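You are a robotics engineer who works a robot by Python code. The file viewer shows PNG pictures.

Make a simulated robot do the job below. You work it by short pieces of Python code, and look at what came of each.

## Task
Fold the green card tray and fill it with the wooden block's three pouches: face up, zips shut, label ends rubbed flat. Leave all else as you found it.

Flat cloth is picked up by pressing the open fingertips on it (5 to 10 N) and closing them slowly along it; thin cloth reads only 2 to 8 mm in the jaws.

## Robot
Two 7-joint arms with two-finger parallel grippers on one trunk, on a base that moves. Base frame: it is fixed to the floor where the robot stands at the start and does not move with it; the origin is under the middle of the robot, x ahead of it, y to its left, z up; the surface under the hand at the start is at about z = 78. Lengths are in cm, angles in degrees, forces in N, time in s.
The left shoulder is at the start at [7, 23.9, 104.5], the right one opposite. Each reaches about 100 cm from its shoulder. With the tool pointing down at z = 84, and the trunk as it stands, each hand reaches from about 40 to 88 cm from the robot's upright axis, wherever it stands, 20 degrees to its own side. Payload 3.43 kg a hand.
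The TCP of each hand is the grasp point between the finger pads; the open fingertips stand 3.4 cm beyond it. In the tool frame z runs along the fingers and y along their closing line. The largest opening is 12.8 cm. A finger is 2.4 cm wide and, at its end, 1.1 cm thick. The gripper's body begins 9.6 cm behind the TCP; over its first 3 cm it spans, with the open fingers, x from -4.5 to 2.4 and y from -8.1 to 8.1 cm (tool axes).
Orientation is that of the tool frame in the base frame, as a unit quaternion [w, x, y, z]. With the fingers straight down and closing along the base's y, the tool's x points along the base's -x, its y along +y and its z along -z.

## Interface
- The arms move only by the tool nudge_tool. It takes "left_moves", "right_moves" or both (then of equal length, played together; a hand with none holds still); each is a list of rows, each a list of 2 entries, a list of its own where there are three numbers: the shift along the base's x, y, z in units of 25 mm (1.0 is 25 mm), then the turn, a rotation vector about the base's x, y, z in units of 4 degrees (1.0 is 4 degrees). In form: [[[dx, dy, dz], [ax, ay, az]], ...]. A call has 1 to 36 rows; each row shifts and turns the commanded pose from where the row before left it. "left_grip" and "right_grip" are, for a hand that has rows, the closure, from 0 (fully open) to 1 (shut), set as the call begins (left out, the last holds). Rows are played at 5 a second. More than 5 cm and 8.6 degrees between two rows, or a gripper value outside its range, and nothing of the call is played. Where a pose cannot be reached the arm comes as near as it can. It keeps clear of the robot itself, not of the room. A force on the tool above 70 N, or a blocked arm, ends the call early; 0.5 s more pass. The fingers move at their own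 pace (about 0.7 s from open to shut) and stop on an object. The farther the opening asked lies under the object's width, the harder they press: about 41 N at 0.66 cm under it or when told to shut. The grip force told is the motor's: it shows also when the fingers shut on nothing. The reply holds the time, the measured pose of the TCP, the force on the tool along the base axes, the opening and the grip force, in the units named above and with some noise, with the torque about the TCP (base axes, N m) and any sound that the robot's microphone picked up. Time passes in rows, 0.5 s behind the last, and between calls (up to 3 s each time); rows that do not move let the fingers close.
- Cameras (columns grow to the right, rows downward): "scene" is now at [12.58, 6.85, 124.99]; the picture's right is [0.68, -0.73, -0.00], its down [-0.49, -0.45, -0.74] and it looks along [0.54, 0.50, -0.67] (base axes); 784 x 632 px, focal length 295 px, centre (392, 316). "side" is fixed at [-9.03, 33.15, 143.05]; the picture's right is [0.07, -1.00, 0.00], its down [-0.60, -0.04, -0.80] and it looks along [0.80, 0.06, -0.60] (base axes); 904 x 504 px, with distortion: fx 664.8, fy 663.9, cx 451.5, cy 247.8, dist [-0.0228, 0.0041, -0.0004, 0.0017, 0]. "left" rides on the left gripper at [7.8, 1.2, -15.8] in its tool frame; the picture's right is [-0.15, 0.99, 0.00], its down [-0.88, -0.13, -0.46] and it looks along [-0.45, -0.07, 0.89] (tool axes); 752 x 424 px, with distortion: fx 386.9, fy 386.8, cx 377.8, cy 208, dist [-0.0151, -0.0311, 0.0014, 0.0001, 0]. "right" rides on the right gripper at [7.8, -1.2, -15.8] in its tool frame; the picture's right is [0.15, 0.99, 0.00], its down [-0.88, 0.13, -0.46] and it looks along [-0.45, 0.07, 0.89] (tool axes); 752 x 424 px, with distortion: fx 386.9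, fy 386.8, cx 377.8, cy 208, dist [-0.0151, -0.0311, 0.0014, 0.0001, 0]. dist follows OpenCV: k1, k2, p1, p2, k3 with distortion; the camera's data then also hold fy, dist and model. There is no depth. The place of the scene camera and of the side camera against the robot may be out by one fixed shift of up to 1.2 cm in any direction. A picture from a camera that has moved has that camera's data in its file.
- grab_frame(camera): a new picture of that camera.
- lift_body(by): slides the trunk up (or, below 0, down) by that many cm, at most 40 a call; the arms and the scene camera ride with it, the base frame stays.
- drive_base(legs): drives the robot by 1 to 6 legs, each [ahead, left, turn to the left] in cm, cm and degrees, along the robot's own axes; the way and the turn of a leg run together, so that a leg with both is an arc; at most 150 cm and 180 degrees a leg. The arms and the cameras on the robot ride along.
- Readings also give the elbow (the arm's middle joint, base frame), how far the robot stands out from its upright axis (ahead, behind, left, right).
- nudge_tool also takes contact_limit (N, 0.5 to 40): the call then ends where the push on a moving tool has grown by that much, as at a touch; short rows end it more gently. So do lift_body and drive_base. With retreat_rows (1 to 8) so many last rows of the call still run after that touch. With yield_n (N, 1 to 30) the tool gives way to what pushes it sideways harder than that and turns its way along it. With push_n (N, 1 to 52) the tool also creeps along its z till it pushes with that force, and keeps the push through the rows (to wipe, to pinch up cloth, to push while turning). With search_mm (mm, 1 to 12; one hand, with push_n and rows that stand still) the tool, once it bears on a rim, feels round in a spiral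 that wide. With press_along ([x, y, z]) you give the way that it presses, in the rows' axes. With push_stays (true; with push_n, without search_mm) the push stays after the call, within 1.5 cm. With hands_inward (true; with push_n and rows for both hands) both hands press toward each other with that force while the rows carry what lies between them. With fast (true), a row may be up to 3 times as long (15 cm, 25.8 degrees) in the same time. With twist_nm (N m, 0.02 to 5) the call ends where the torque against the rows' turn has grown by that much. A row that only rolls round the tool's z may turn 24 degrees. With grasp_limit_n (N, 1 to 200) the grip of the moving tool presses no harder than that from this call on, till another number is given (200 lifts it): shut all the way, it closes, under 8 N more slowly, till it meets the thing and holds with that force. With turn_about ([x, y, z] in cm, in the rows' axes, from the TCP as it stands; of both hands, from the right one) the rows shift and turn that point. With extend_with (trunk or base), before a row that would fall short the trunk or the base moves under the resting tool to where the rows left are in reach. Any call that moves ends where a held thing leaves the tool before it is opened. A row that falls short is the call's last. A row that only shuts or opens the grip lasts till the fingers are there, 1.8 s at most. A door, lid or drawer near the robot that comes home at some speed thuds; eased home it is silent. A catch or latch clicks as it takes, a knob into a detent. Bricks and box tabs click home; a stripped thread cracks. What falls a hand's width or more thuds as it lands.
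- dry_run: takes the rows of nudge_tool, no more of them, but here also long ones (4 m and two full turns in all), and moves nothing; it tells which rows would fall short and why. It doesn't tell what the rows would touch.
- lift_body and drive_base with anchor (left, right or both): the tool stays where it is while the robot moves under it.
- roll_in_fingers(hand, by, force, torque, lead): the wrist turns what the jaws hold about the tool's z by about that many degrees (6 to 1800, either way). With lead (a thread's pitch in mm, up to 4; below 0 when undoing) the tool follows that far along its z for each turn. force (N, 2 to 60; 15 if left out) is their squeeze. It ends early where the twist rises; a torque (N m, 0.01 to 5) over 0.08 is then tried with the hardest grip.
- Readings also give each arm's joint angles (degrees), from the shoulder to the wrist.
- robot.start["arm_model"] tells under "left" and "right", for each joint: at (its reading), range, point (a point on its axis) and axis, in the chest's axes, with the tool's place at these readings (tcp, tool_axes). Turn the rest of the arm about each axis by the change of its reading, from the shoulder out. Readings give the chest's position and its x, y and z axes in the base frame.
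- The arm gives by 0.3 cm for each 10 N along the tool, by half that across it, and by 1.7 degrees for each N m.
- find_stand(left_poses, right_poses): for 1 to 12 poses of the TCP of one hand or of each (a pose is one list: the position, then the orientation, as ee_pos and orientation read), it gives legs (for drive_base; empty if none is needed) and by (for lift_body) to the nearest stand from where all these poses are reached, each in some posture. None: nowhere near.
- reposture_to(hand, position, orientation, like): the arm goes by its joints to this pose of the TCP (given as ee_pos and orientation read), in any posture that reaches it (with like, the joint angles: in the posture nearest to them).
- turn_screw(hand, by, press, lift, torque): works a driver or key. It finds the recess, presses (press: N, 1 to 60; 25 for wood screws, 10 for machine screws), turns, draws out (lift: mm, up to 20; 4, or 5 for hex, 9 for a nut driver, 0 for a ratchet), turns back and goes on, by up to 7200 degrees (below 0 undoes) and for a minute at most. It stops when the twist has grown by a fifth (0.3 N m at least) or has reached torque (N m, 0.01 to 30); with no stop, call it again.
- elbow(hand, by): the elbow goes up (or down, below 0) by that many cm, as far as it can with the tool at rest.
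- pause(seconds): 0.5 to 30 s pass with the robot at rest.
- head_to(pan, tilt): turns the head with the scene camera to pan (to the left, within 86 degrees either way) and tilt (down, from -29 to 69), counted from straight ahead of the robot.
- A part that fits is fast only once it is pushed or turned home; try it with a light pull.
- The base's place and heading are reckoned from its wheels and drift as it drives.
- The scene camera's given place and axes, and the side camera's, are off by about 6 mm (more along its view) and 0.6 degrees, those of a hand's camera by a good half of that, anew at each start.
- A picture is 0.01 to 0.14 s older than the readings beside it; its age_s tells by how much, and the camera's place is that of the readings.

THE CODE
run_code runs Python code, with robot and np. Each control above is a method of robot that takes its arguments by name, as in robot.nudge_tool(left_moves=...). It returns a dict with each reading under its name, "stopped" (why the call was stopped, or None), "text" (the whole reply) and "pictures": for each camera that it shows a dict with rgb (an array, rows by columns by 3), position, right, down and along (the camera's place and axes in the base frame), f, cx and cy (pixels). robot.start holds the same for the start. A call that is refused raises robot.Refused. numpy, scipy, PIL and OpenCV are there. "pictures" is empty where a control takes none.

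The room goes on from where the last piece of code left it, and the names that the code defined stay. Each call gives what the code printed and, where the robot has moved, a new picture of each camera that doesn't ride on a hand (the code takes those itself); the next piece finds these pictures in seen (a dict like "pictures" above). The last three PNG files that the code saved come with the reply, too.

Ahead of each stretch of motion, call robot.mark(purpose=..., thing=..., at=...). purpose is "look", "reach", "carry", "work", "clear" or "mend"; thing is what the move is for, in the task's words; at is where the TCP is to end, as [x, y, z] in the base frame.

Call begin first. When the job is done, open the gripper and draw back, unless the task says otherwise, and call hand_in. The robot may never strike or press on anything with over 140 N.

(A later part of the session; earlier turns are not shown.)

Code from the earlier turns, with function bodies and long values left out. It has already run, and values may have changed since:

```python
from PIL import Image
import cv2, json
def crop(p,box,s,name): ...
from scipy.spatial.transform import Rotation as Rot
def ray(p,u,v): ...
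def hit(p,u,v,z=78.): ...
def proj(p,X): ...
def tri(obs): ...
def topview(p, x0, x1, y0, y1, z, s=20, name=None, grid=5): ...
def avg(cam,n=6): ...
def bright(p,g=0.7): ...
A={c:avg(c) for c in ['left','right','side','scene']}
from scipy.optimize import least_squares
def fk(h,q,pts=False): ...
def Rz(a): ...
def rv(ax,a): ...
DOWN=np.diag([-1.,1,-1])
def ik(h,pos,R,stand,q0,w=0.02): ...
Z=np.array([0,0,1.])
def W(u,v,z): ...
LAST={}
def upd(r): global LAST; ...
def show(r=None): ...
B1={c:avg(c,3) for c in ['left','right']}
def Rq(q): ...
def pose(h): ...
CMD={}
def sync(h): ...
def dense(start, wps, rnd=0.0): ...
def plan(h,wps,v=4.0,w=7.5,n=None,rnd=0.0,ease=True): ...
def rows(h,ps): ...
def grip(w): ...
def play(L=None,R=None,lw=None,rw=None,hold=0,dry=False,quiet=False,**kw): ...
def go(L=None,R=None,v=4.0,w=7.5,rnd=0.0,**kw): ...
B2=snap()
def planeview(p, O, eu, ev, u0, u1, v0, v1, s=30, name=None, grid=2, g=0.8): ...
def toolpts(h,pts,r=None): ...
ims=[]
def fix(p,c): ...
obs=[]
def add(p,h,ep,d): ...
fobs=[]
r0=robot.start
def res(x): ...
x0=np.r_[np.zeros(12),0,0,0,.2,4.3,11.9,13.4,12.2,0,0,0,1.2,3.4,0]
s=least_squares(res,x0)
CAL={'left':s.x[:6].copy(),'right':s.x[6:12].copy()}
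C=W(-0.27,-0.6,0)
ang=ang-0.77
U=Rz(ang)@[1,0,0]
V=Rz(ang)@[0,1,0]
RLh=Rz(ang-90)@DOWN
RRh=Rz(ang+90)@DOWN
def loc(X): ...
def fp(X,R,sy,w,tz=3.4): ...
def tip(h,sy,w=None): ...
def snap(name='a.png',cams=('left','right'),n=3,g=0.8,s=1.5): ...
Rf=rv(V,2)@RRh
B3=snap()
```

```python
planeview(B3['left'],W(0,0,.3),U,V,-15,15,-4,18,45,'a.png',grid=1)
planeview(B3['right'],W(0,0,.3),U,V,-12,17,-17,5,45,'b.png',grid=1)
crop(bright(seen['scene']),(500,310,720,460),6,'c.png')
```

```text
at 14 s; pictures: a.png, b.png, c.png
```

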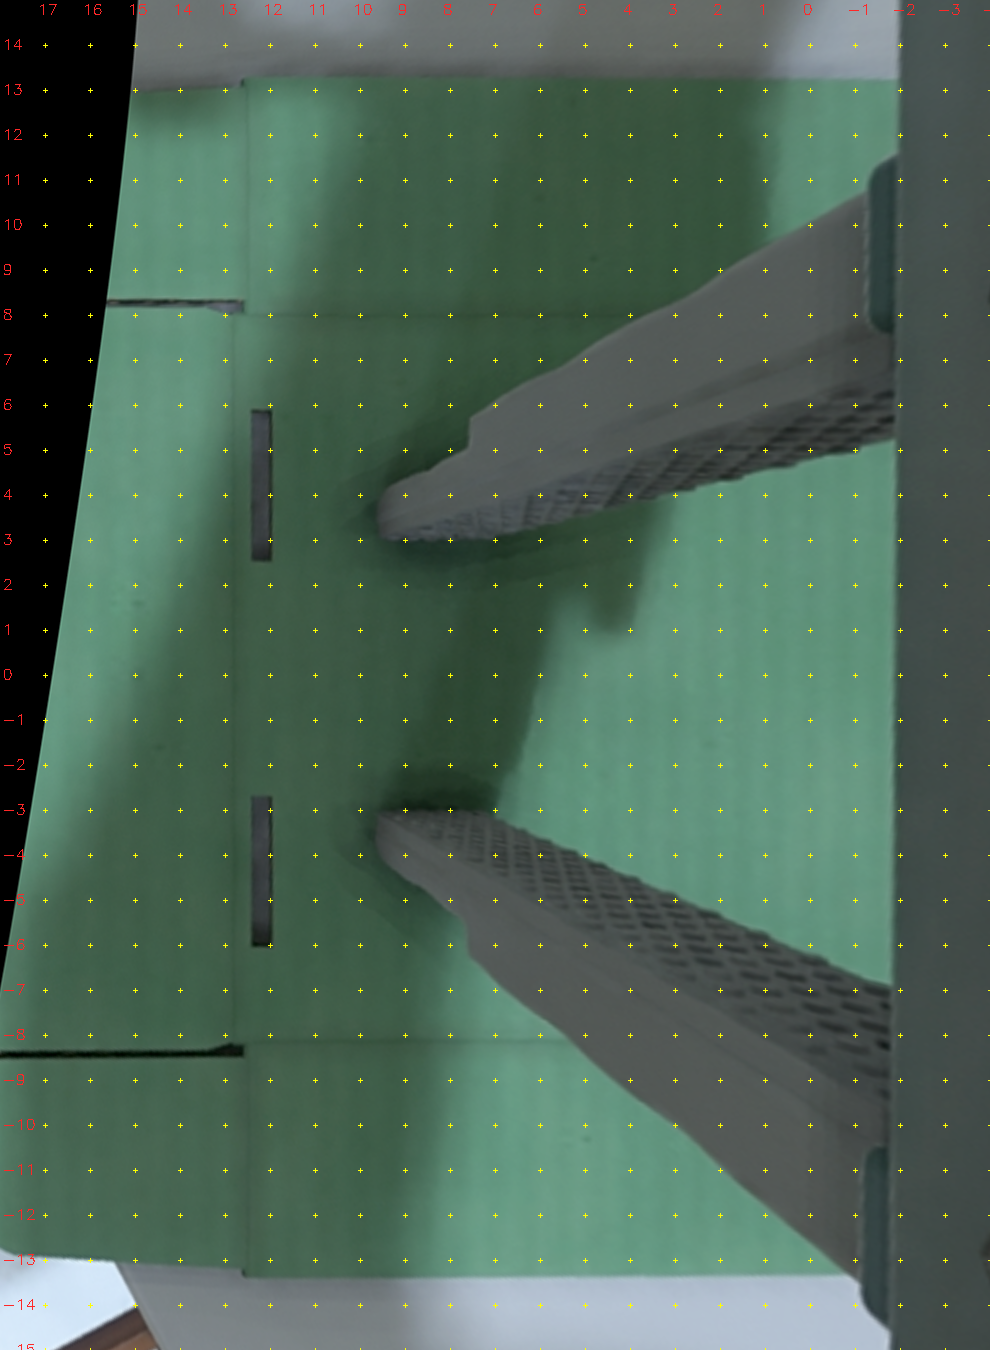

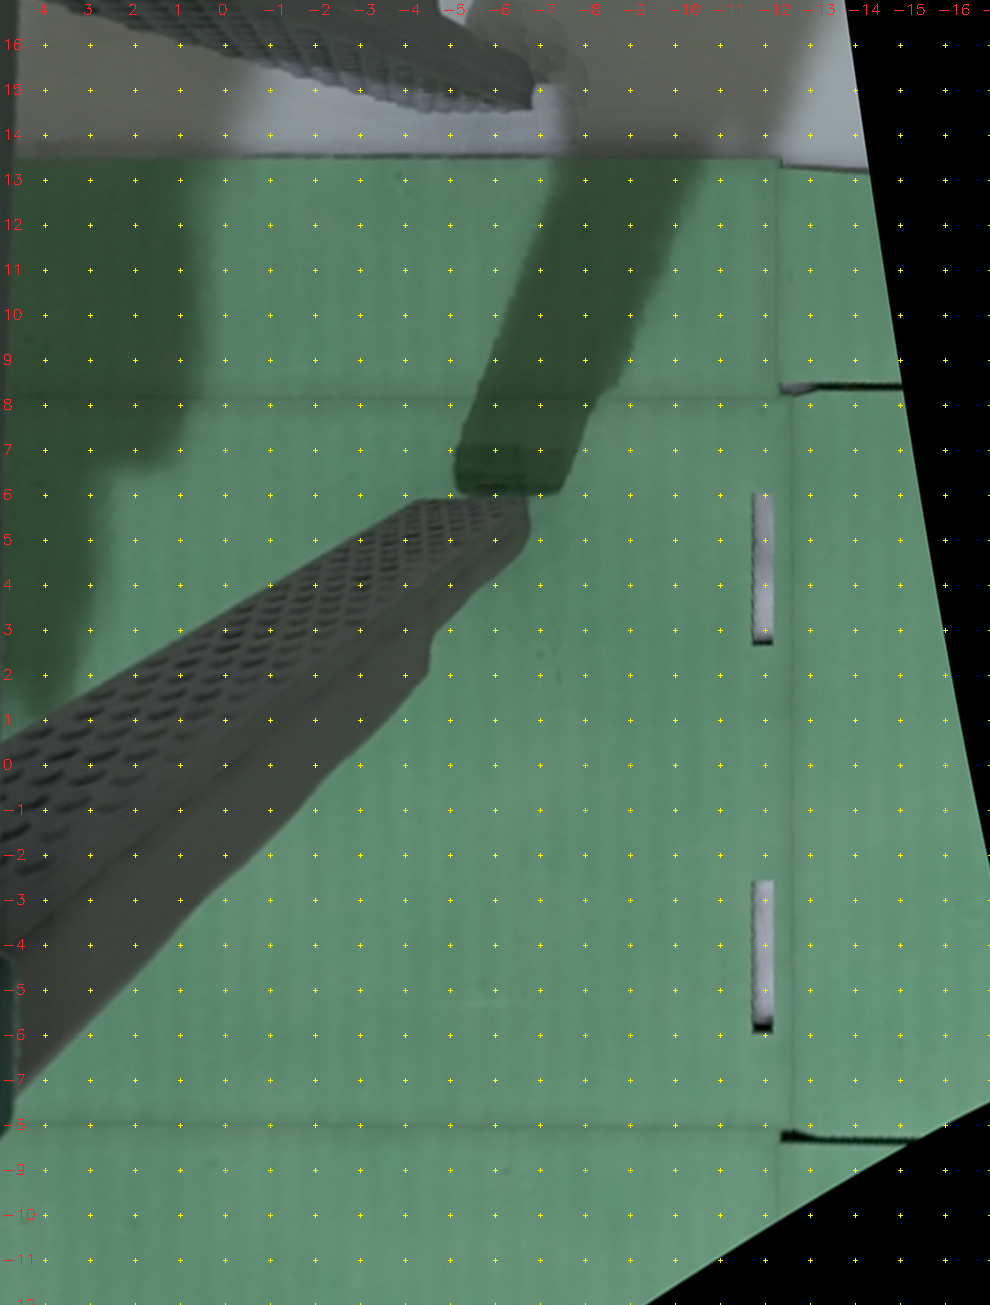

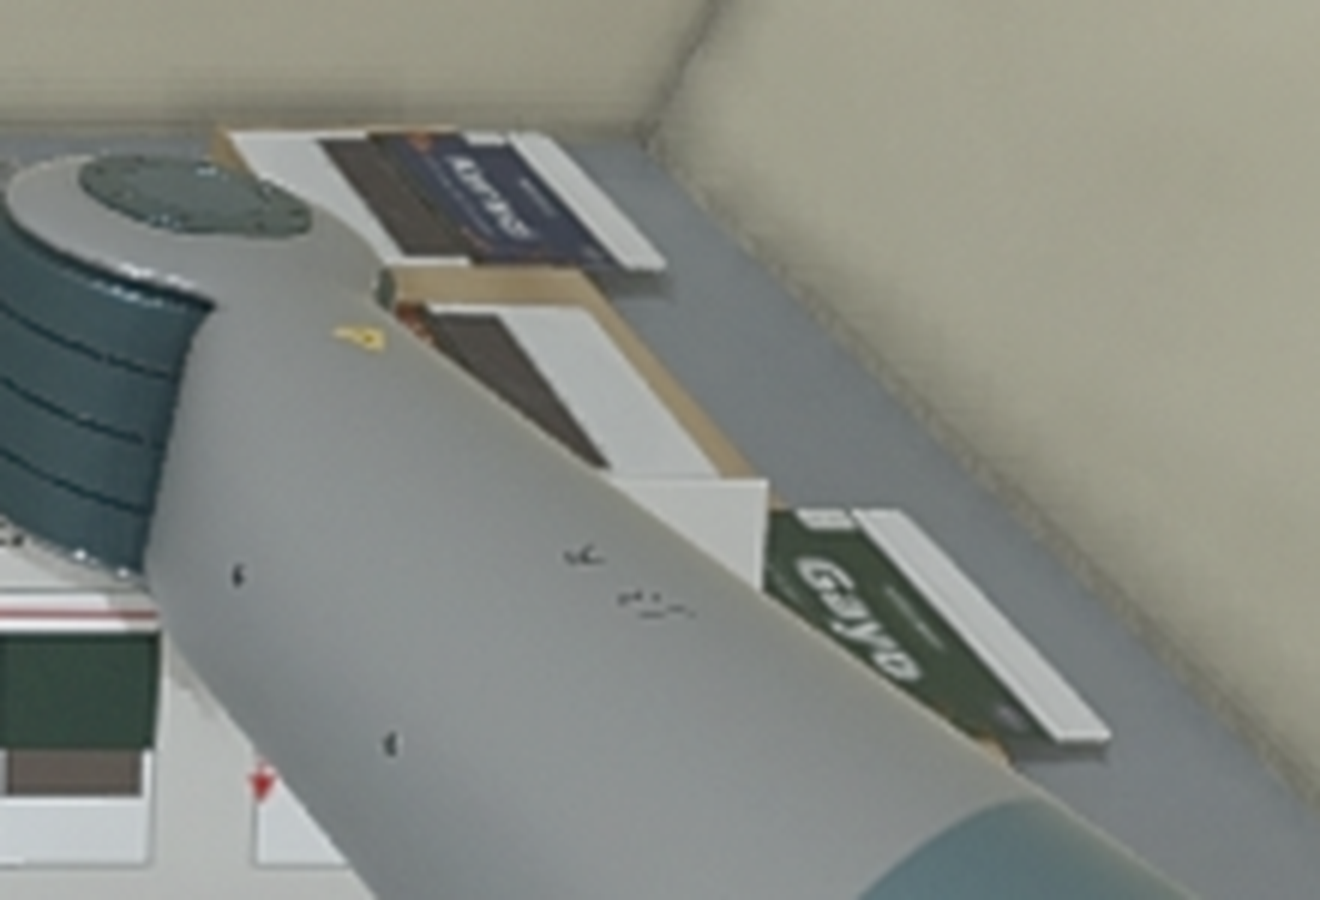

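```python
def rel(h,ds,Rs=None):
    # list of cumulative offsets in blank axes from the commanded pose
    p,R=CMD[h]; return [(p+U*d[0]+V*d[1]+Z*d[2],R if Rs is None else Rs[i]@R) for i,d in enumerate(ds)]
def F(h): f=np.array(LAST[h+'_contact_force']); return np.array([f@U,f@V,f[2]])
def st(h): print('   ',h,'tip-',loc(tip(h,-1)),'tip+',loc(tip(h,1)),'F',F(h),'Fother',F('left' if h=='right' else 'right'),LAST['stopped'],[l for l in LAST['text'].split('\n') if not l.startswith(('clock','left','right','trunk travel','robot x','stands out','chest','head pan'))])
robot.mark(purpose='reach',thing='green card tray: far long wall',at=fp(W(13.4,-6,0.1),Rf,-1,8)[0].tolist())
sync('right')
play(R=rel('right',[(-.2,0,-.4),(-.35,0,-.7),(-.35,0,-.7),(-.35,0,-.7)]),push_n=3,quiet=True); st('right')
```

```text
right tip- [13.98 -5.85 -0.05] tip+ [ 6.02 -5.89  0.21] F [-1.54 -0.49  1.9 ] Fother [-3.84 -1.23 19.1 ] None []
at 15 s; pictures: scene, side
```

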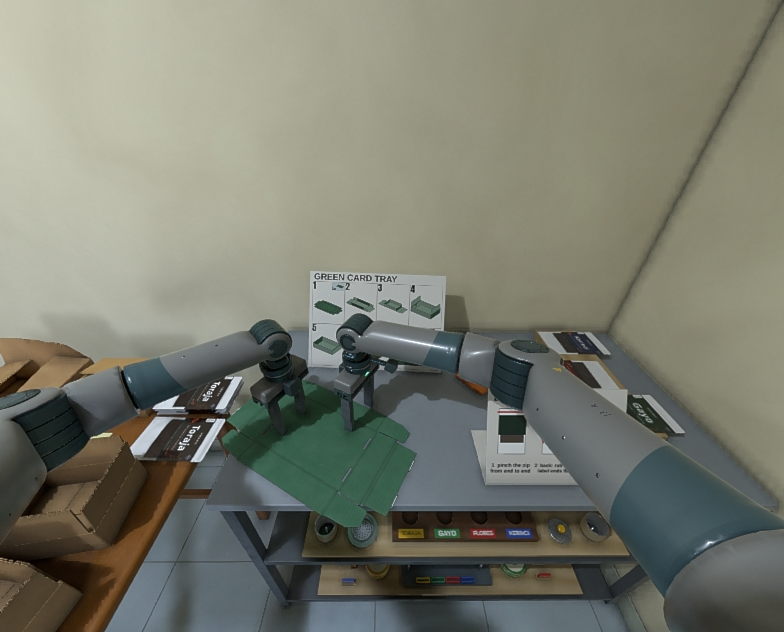

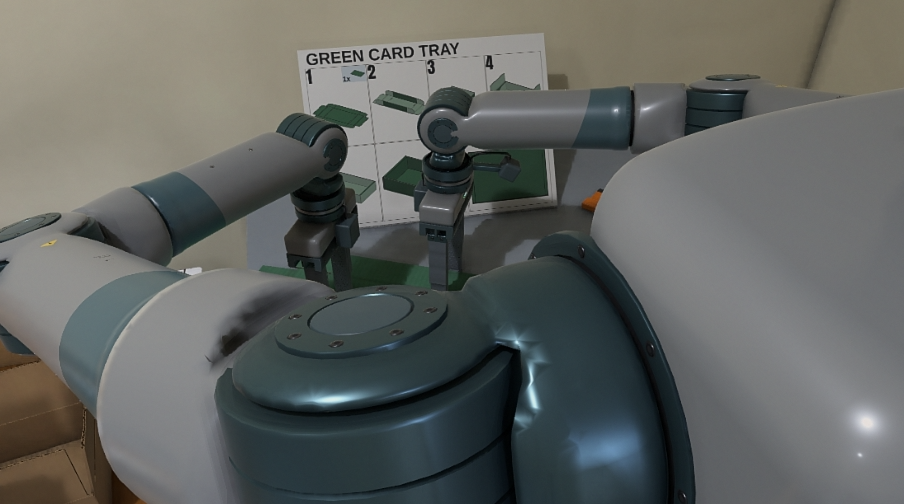

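```python
def T(h): f=np.array(LAST[h+'_torque']); return np.array([f@U,f@V,f[2]])
print(T('right'))
play(R=rel('right',[(-.3,0,0),(-.55,0,0),(-.8,0,0)]),hold=2,quiet=True); st('right'); print(T('right'))
B4=snap(cams=('right',),s=2)
```

```text
[-0.04 -0.13  0.  ]
    right tip- [13.45 -5.91  0.07] tip+ [ 5.37 -5.93  0.3 ] F [5.86 1.31 1.  ] Fother [-5.52 -0.94 21.1 ] None []
[ 0.   -0.17 -0.02]
at 16 s; pictures: scene, side, a.png
```

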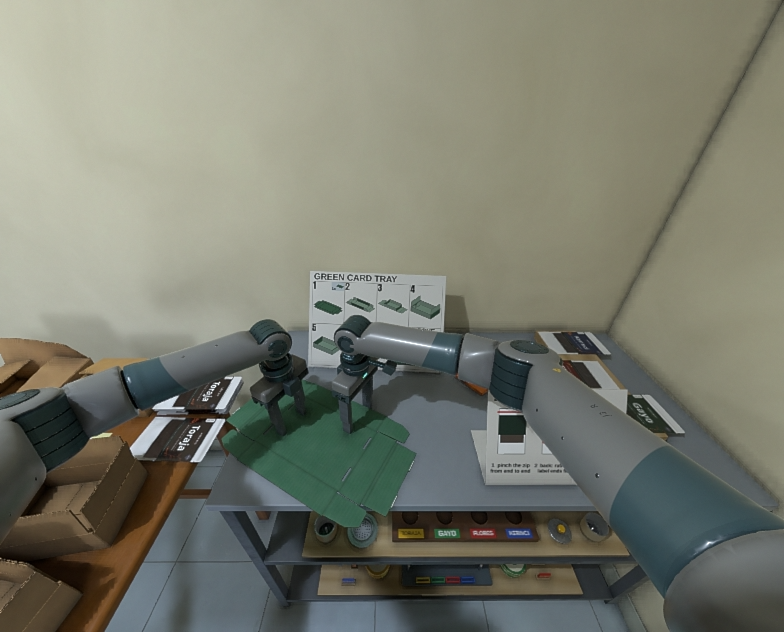

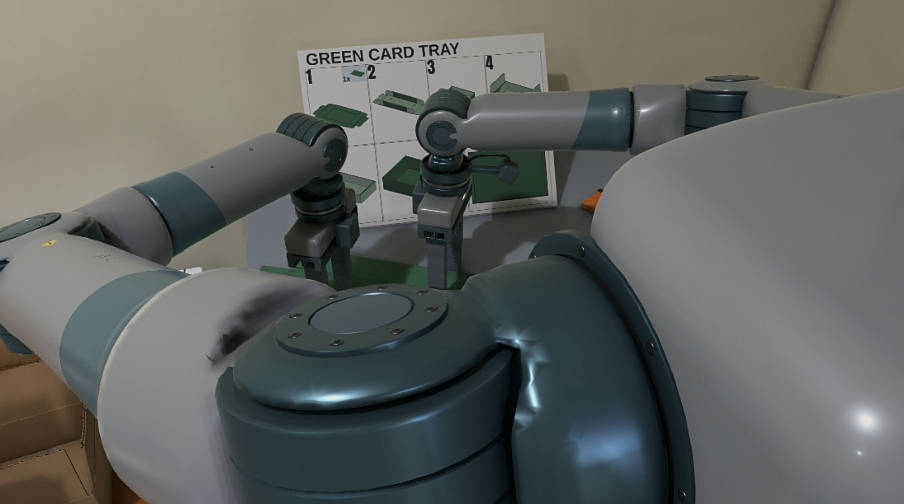

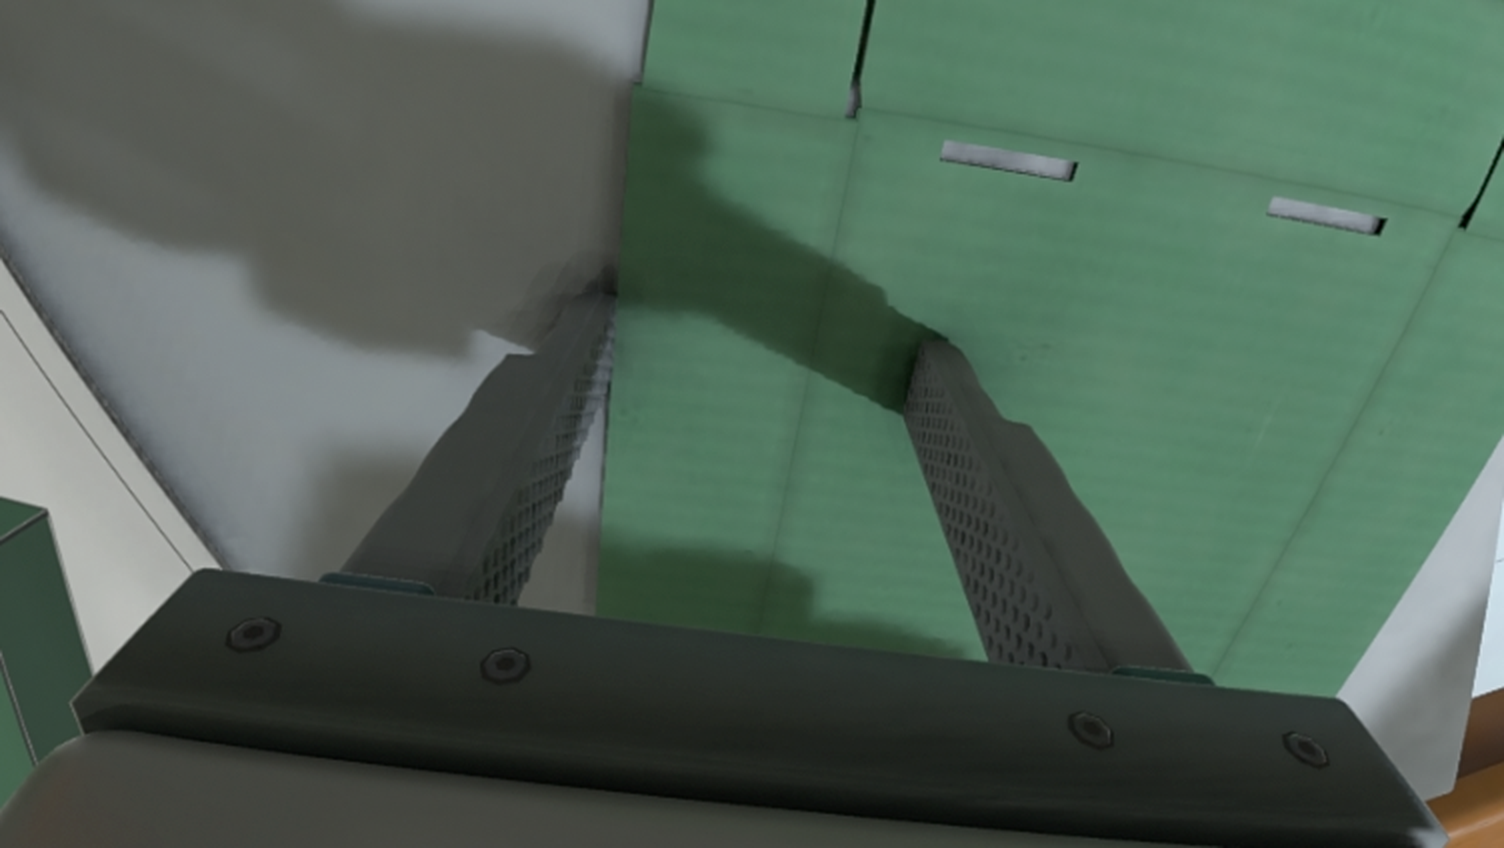

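```python
robot.mark(purpose='work',thing='green card tray: fold the far long wall up',at=fp(W(5.5,-6,3.0),Rf,-1,8)[0].tolist())
Rw_=5.26
arc=lambda t:np.array([-Rw_*(1-np.cos(np.radians(t))),0,Rw_*np.sin(np.radians(t))])
base=CMD['right']
play(R=rel('right',[arc(t)+[-.05,0,0] for t in (4,10,17,25)]),hold=2,quiet=True); st('right'); print(T('right'))
B4=snap()
```

```text
right tip- [12.76 -5.81  2.09] tip+ [ 4.76 -5.82  2.38] F [ 0.32 -1.16 -0.1 ] Fother [-3.1  -1.91 19.3 ] None []
[ 0.01 -0.02 -0.02]
at 18 s; pictures: scene, side, a.png
```

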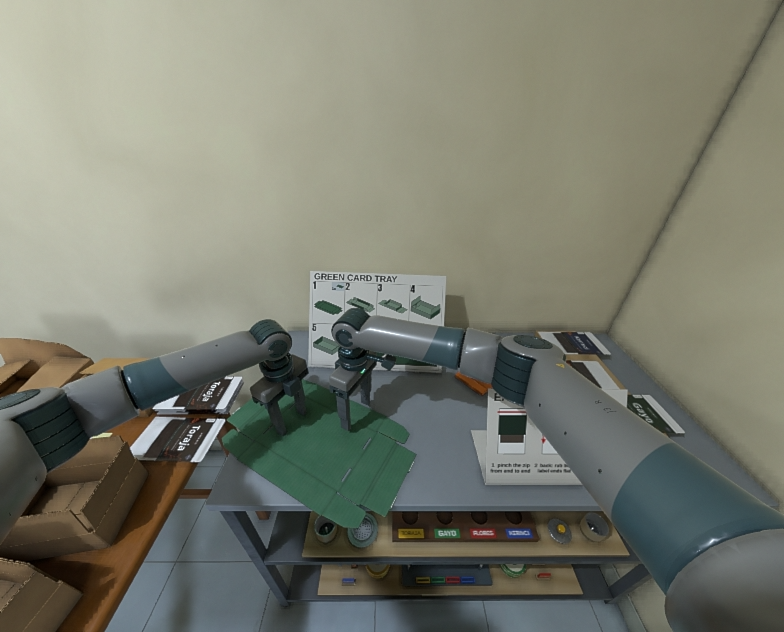

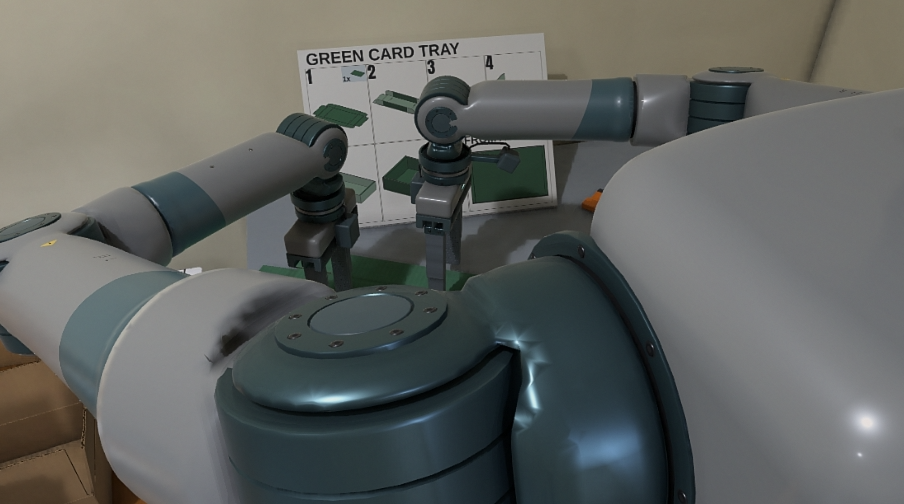

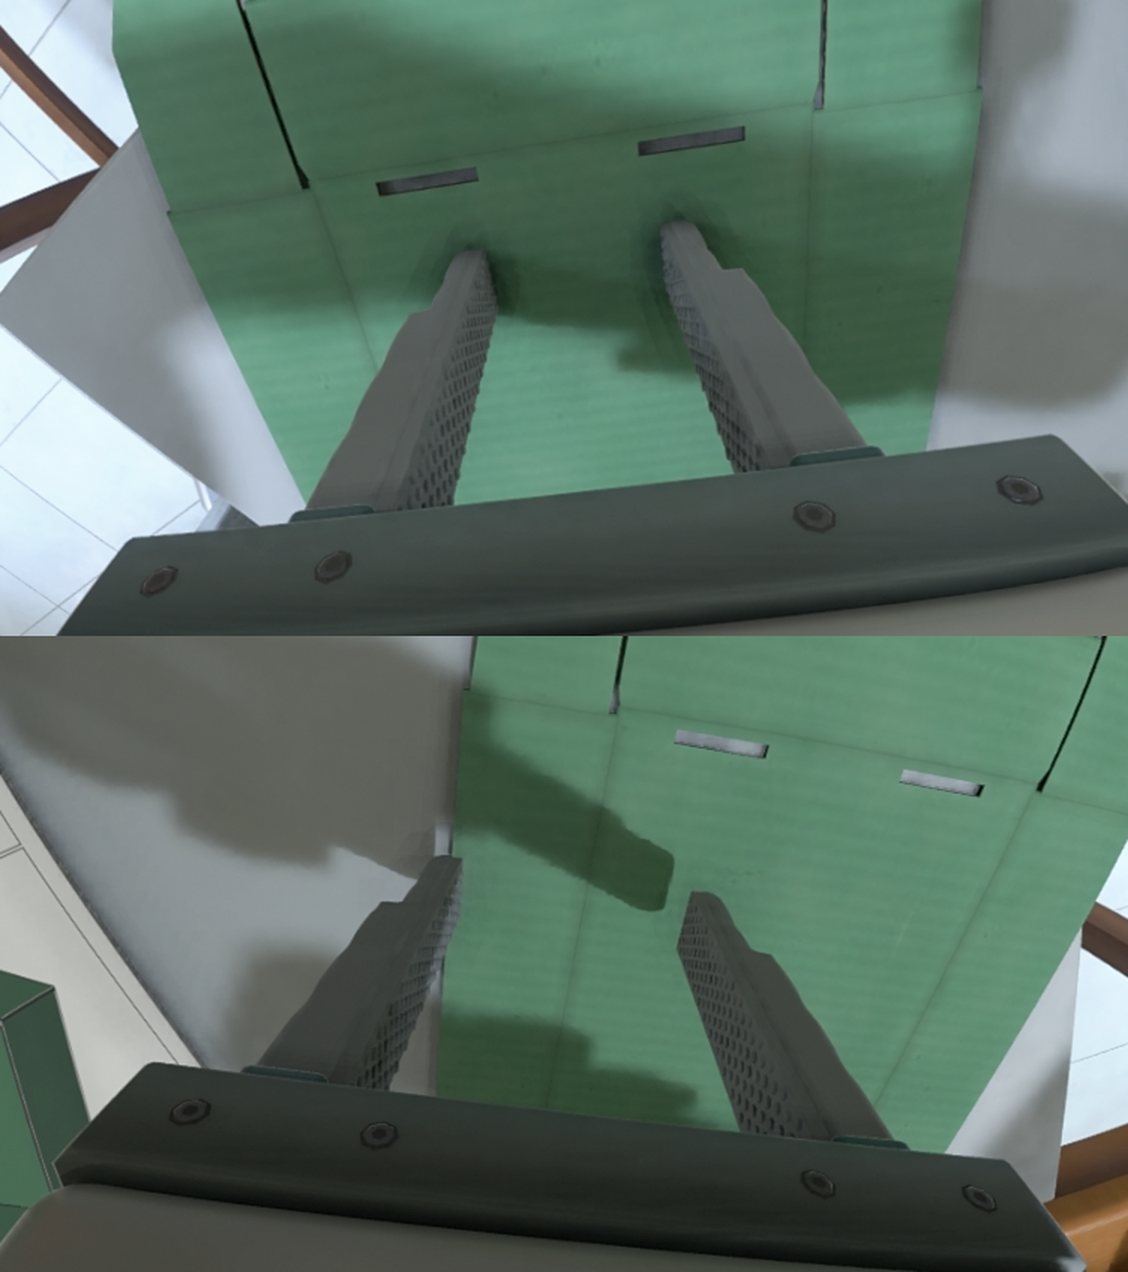

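```python
a=planeview(B3['left'],W(0,0,.3),U,V,7,15,4,16,80,None,grid=1)
b=planeview(B4['left'],W(0,0,.3),U,V,7,15,4,16,80,None,grid=1)
Image.fromarray(np.vstack([a,b])).save('a.png')
a=planeview(B3['right'],W(0,0,.3),U,V,7,15,-16,-4,80,None,grid=1)
b=planeview(B4['right'],W(0,0,.3),U,V,7,15,-16,-4,80,None,grid=1)
Image.fromarray(np.vstack([a,b])).save('b.png')
print(loc(B4['left']['position']),loc(B4['right']['position']))
```

```text
[ 0.87 16.05 19.16] [ 10.66 -13.92  21.53]
at 18 s; pictures: a.png, b.png
```

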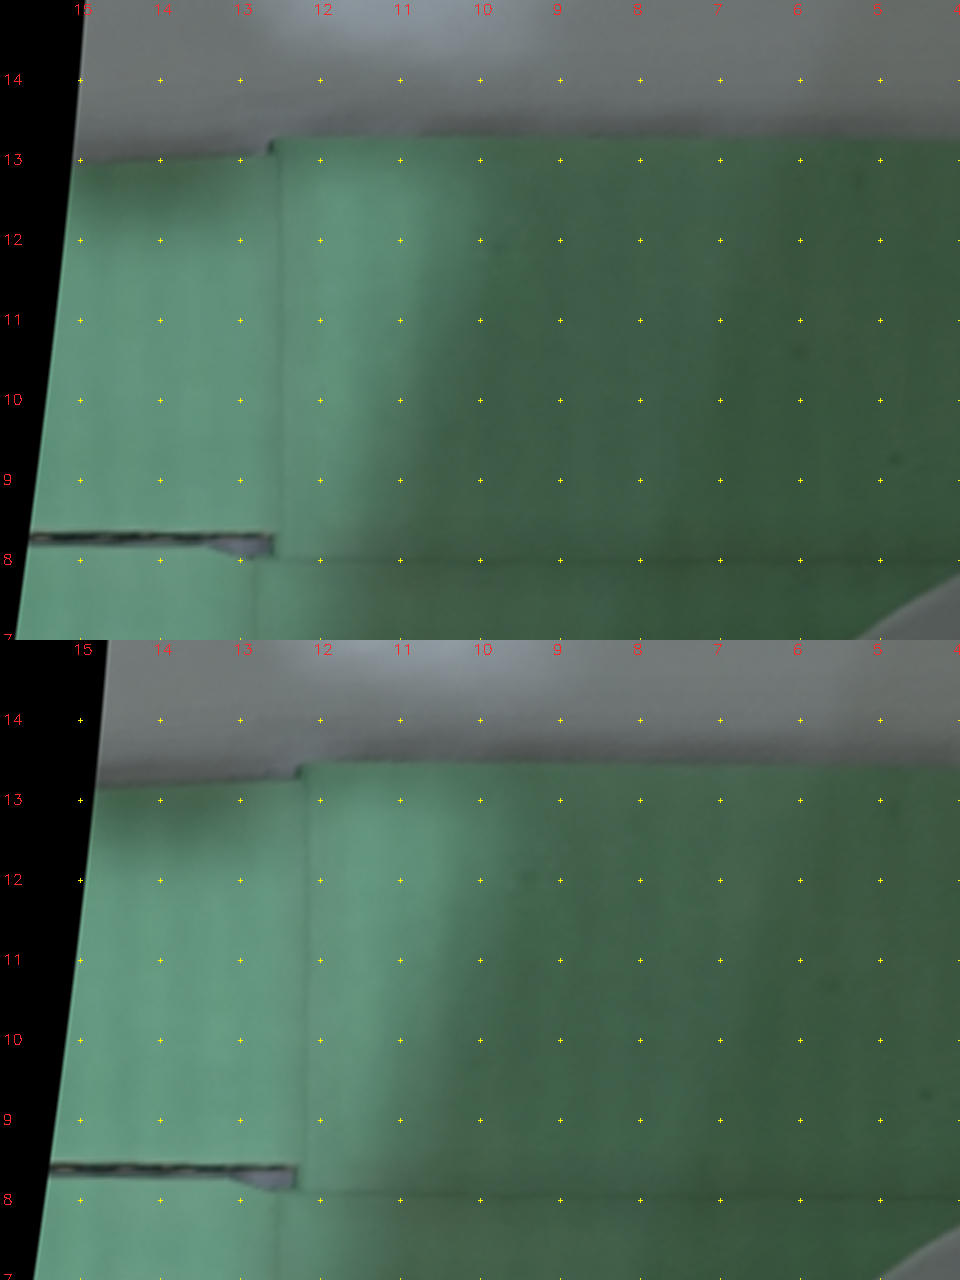

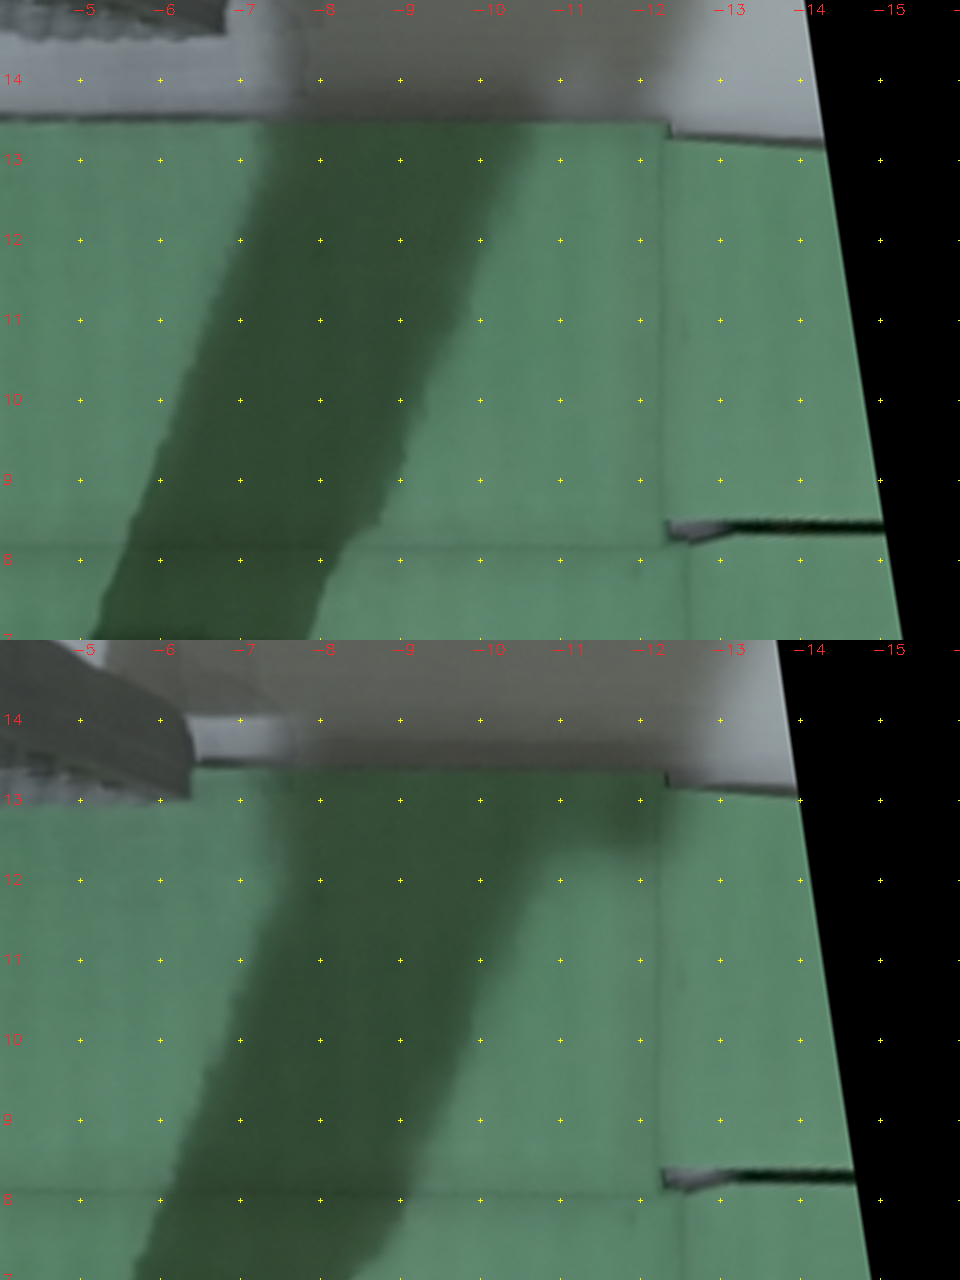

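```python
print(loc(tip('left',1)),loc(tip('left',-1)))
robot.mark(purpose='mend',thing='green card tray: far long wall, take its edge again',at=fp(W(13.4,-5,0.1),Rf,-1,8)[0].tolist())
sync('right')
R5=rv(V,5)@RRh
go(R=[fp(W(13.9,-5.2,1.2),R5,-1,8),fp(W(13.9,-5,0.3),R5,-1,8)],v=1.2,rnd=.4,quiet=True); st('right')
play(R=[CMD['right']]*2,push_n=2,quiet=True); st('right')
d=loc(tip('right',-1))[0]-13.05
play(R=rel('right',[(-d*.4,0,0),(-d*.75,0,0),(-d,0,0)]),hold=2,quiet=True); st('right'); print(T('right'))
```

```text
[3.11 8.19 0.29] [-2.87  8.23  0.29]
    right tip- [13.93 -4.78  0.4 ] tip+ [ 5.96 -4.78  1.11] F [ 0.74 -0.17  0.1 ] Fother [-3.94 -1.25 19.2 ] None []
    right tip- [13.76 -4.89  0.17] tip+ [ 5.79 -4.89  0.88] F [ 0.84 -0.66 -0.6 ] Fother [-4.05 -1.17 20.1 ] None []
    right tip- [13.37 -4.96  0.22] tip+ [ 5.36 -4.96  0.89] F [ 2.27 -0.18 -0.2 ] Fother [-3.84 -1.23 20.7 ] None []
[ 0.   -0.12 -0.01]
at 21 s; pictures: scene, side
```

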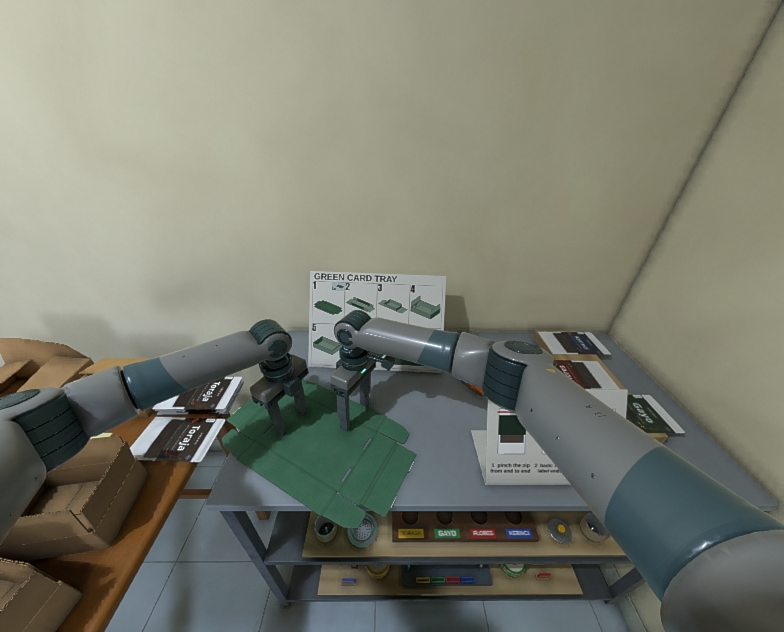

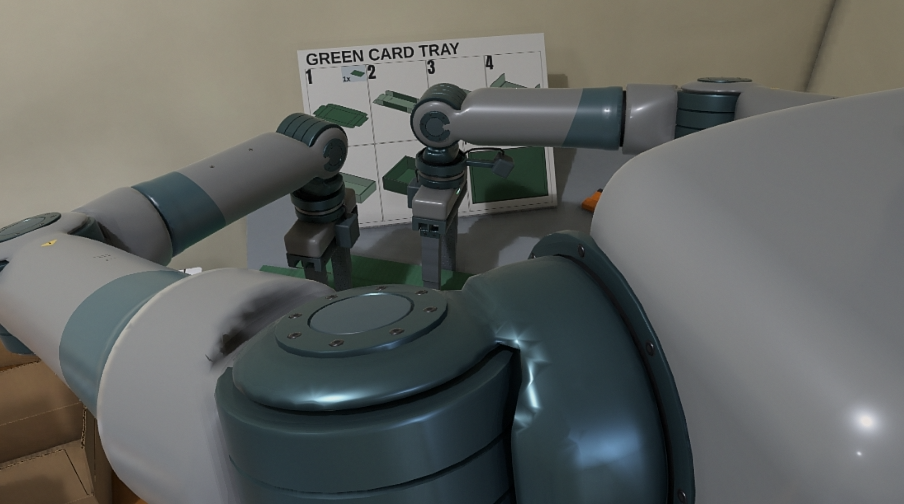

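```python
B5=snap(None,n=5)
a=np.array(Image.fromarray(bright(B5['right'],.6)['rgb']).crop((230,20,400,230)).resize((850,1050),Image.LANCZOS))
Image.fromarray(a).save('a.png')
b=planeview(B5['left'],W(0,0,.3),U,V,7,15,4,16,80,'b.png',grid=1)
print(loc(B5['left']['position']),loc(B3['left']['position']),loc(B4['left']['position']))
for B in (B3,B4,B5): print(B['left']['along'],np.round(np.array(B['left']['along'])*1000))
print(LAST['text'])
```

```text
[ 0.88 16.04 19.17] [ 0.81 16.2  19.04] [ 0.87 16.05 19.16]
[-0.15 -0.43 -0.89] [-148. -429. -891.]
[-0.15 -0.43 -0.89] [-151. -431. -890.]
[-0.15 -0.43 -0.89] [-151. -431. -890.]
clock: 20.9
left_ee_pos: [60.31, 54.34, 81.69]
left_orientation: [0.002, 0.772, 0.636, -0.002]
left_contact_force: [-4.0, -0.5, 20.7]
left_mean force: [-5.33, -0.06, 19.89]
left_still pressing with: 20
left_torque: [0.05, 0.18, -0.14]
left_gripper_width: 5.98
left_grip_force: 0.5
left_joint angles: [68.2, 33.3, -80.7, 87.3, 72.1, -86.0, -70.1]
left_elbow: [29.99, 69.18, 108.63]
right_ee_pos: [67.23, 39.61, 81.94]
right_orientation: [-0.027, -0.638, 0.769, 0.032]
right_contact_force: [2.2, -0.6, -0.2]
right_mean force: [2.46, -0.55, 0.09]
right_torque: [-0.02, -0.12, -0.01]
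right_gripper_width: 8.04
right_grip_force: 1.0
right_joint angles: [71.8, 5.9, -84.6, 66.3, 76.8, -85.6, 2.6]
right_elbow: [61.55, 6.46, 109.32]
right joints allow a turn about the tool's z of: [200.0, -170.0]
trunk travel left (down, up): [-70.2, 23.8]
robot x, y, heading: [7.87, 11.65, 21.9]
stands out: [73.6, 29.9, 52.7, 32.6]
chest position: [7.97, 11.81, 122.15]
chest axes: [[0.9274, 0.374, -0.0027], [-0.374, 0.9274, -0.0004], [0.0024, 0.0014, 1.0]]
head pan, tilt: [-5.0, 33.0]
at 21 s; pictures: a.png, b.png
```

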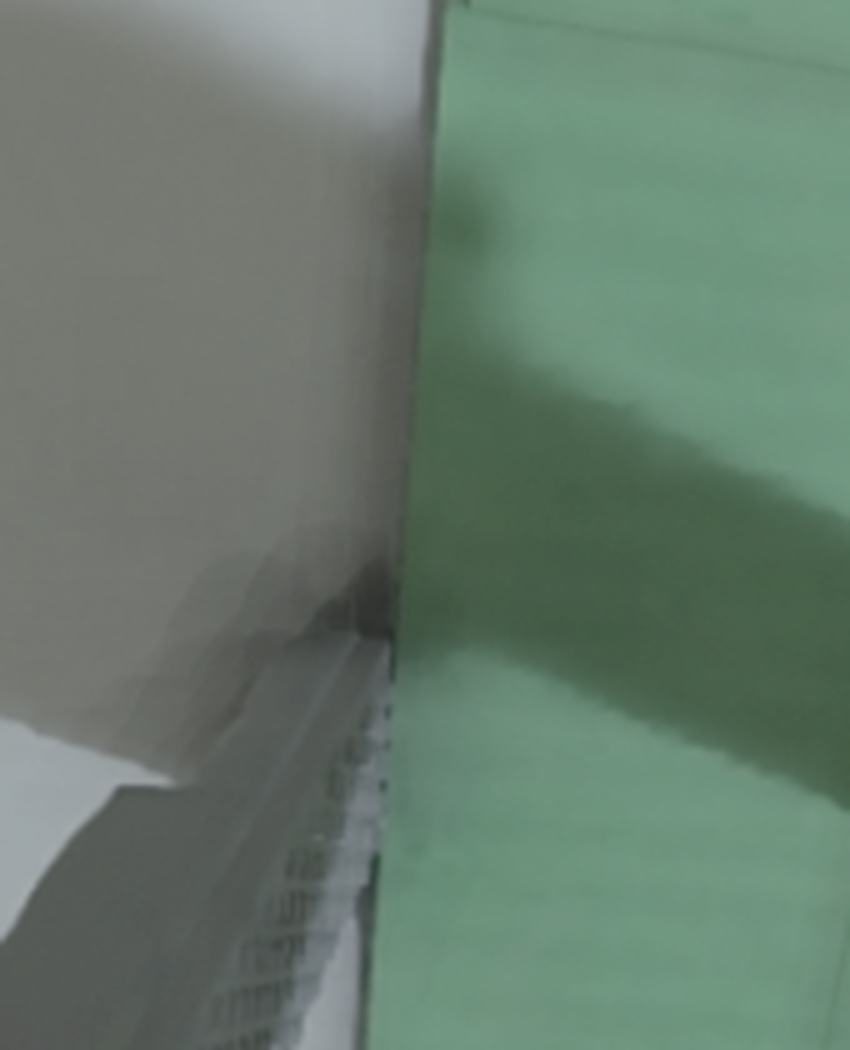

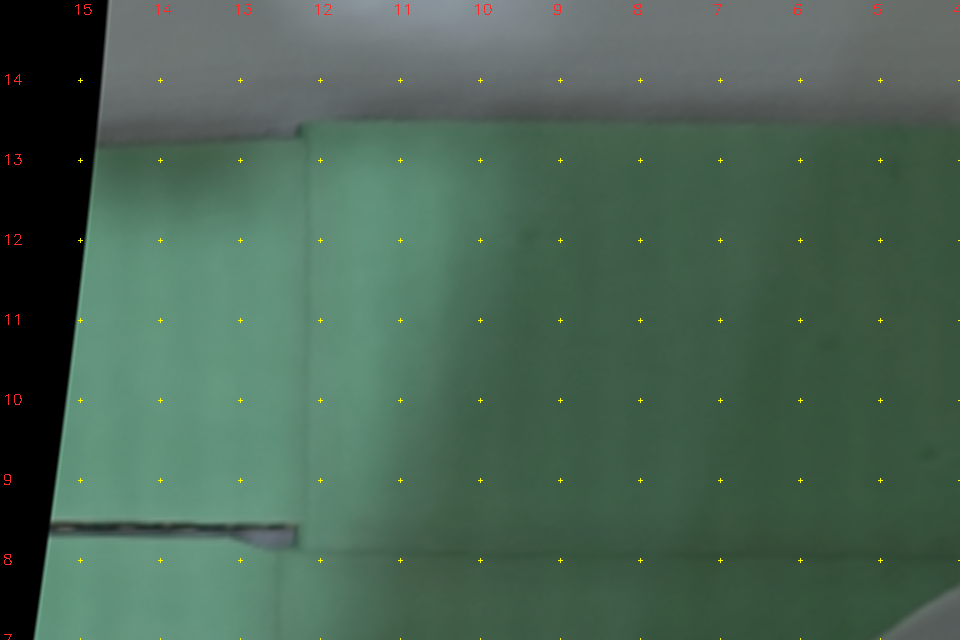

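```python
play(R=rel('right',[(.45,0,0),(.45,0,-.25),(0.1,0,-.25)]),hold=1,quiet=True); st('right')
play(R=[CMD['right']]*2,push_n=9,press_along=(-U).tolist(),quiet=True); st('right'); print(T('right'))
print(LAST['text'])
```

```text
right tip- [13.51 -4.91  0.18] tip+ [ 5.51 -4.9   0.83] F [ 2.81 -0.89  2.6 ] Fother [-4.1  -1.48 19.8 ] None []
    right tip- [13.46 -4.88  0.11] tip+ [ 5.4  -4.89  0.73] F [ 5.55 -0.28  2.4 ] Fother [-4.16 -0.07 20.3 ] None []
[-0.02 -0.31 -0.02]
clock: 22.5
left_ee_pos: [60.31, 54.34, 81.69]
left_orientation: [0.002, 0.772, 0.636, -0.002]
left_contact_force: [-4.1, 0.7, 20.3]
left_mean force: [-4.96, -0.13, 20.22]
left_still pressing with: 20
left_torque: [0.04, 0.18, -0.07]
left_gripper_width: 5.98
left_grip_force: 0.1
left_joint angles: [68.2, 33.3, -80.7, 87.3, 72.1, -86.0, -70.1]
left_elbow: [29.94, 68.99, 108.66]
right_ee_pos: [67.28, 39.67, 81.81]
right_orientation: [-0.024, -0.638, 0.769, 0.03]
right_contact_force: [5.4, -1.3, 2.4]
right_mean force: [3.85, -1.15, 2.46]
right_torque: [-0.08, -0.3, -0.02]
right_gripper_width: 8.09
right_grip_force: 2.4
right_joint angles: [71.7, 5.7, -84.7, 66.3, 76.3, -85.5, 2.8]
right_elbow: [61.43, 6.41, 109.05]
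right joints allow a turn about the tool's z of: [200.0, -170.0]
trunk travel left (down, up): [-70.2, 23.8]
robot x, y, heading: [7.87, 11.65, 21.9]
stands out: [73.6, 29.9, 52.7, 32.4]
chest position: [7.97, 11.8, 122.15]
chest axes: [[0.9274, 0.3741, -0.0027], [-0.3741, 0.9274, -0.0003], [0.0024, 0.0012, 1.0]]
head pan, tilt: [-5.0, 33.0]
at 23 s; pictures: scene, side
```

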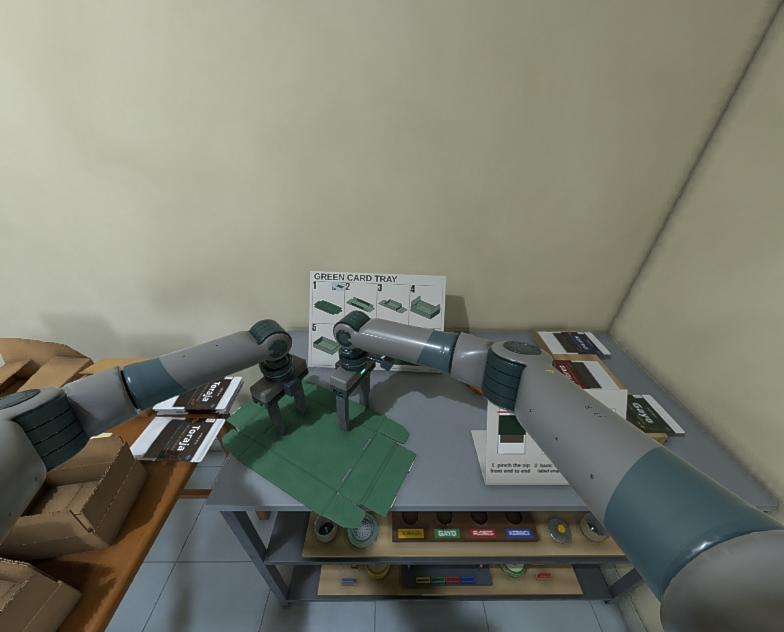

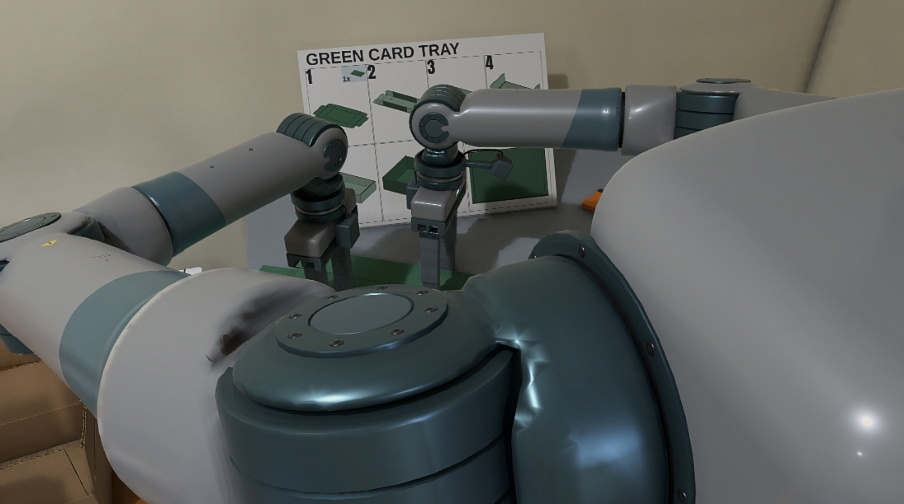

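```python
robot.mark(purpose='work',thing='green card tray: fold the far long wall up',at=fp(W(5.5,-5,3.0),Rf,-1,8)[0].tolist())
def roll_path(h,sy,w,steps,axis,tz=3.2):
    p,R=CMD[h]; c=p+R@np.array([0,sy*w/2,tz])
    return [fp(c+U*d[0]+V*d[1]+Z*d[2],rv(axis,a)@R if a else R,sy,w,tz) for d,a in steps]
steps=[((0,0,0),0)]*3+[((0,0,z),a) for z,a in [(.15,1),(.3,2.5),(.5,4),(.7,6),(.9,8),(1.1,10)]]
play(R=roll_path('right',-1,8,steps,V),hold=2,push_n=9,press_along=(-U).tolist(),quiet=True); st('right'); print(T('right'),LAST.get('right_mean force'))
B5=snap()
```

```text
right tip- [12.11 -4.78  1.07] tip+ [ 4.36 -4.79  3.16] F [ 0.92 -0.54  0.6 ] Fother [-5.2  -0.47 20.1 ] None []
[ 0.03 -0.01  0.03] [-0.07, 0.04, -0.13]
at 25 s; pictures: scene, side, a.png
```

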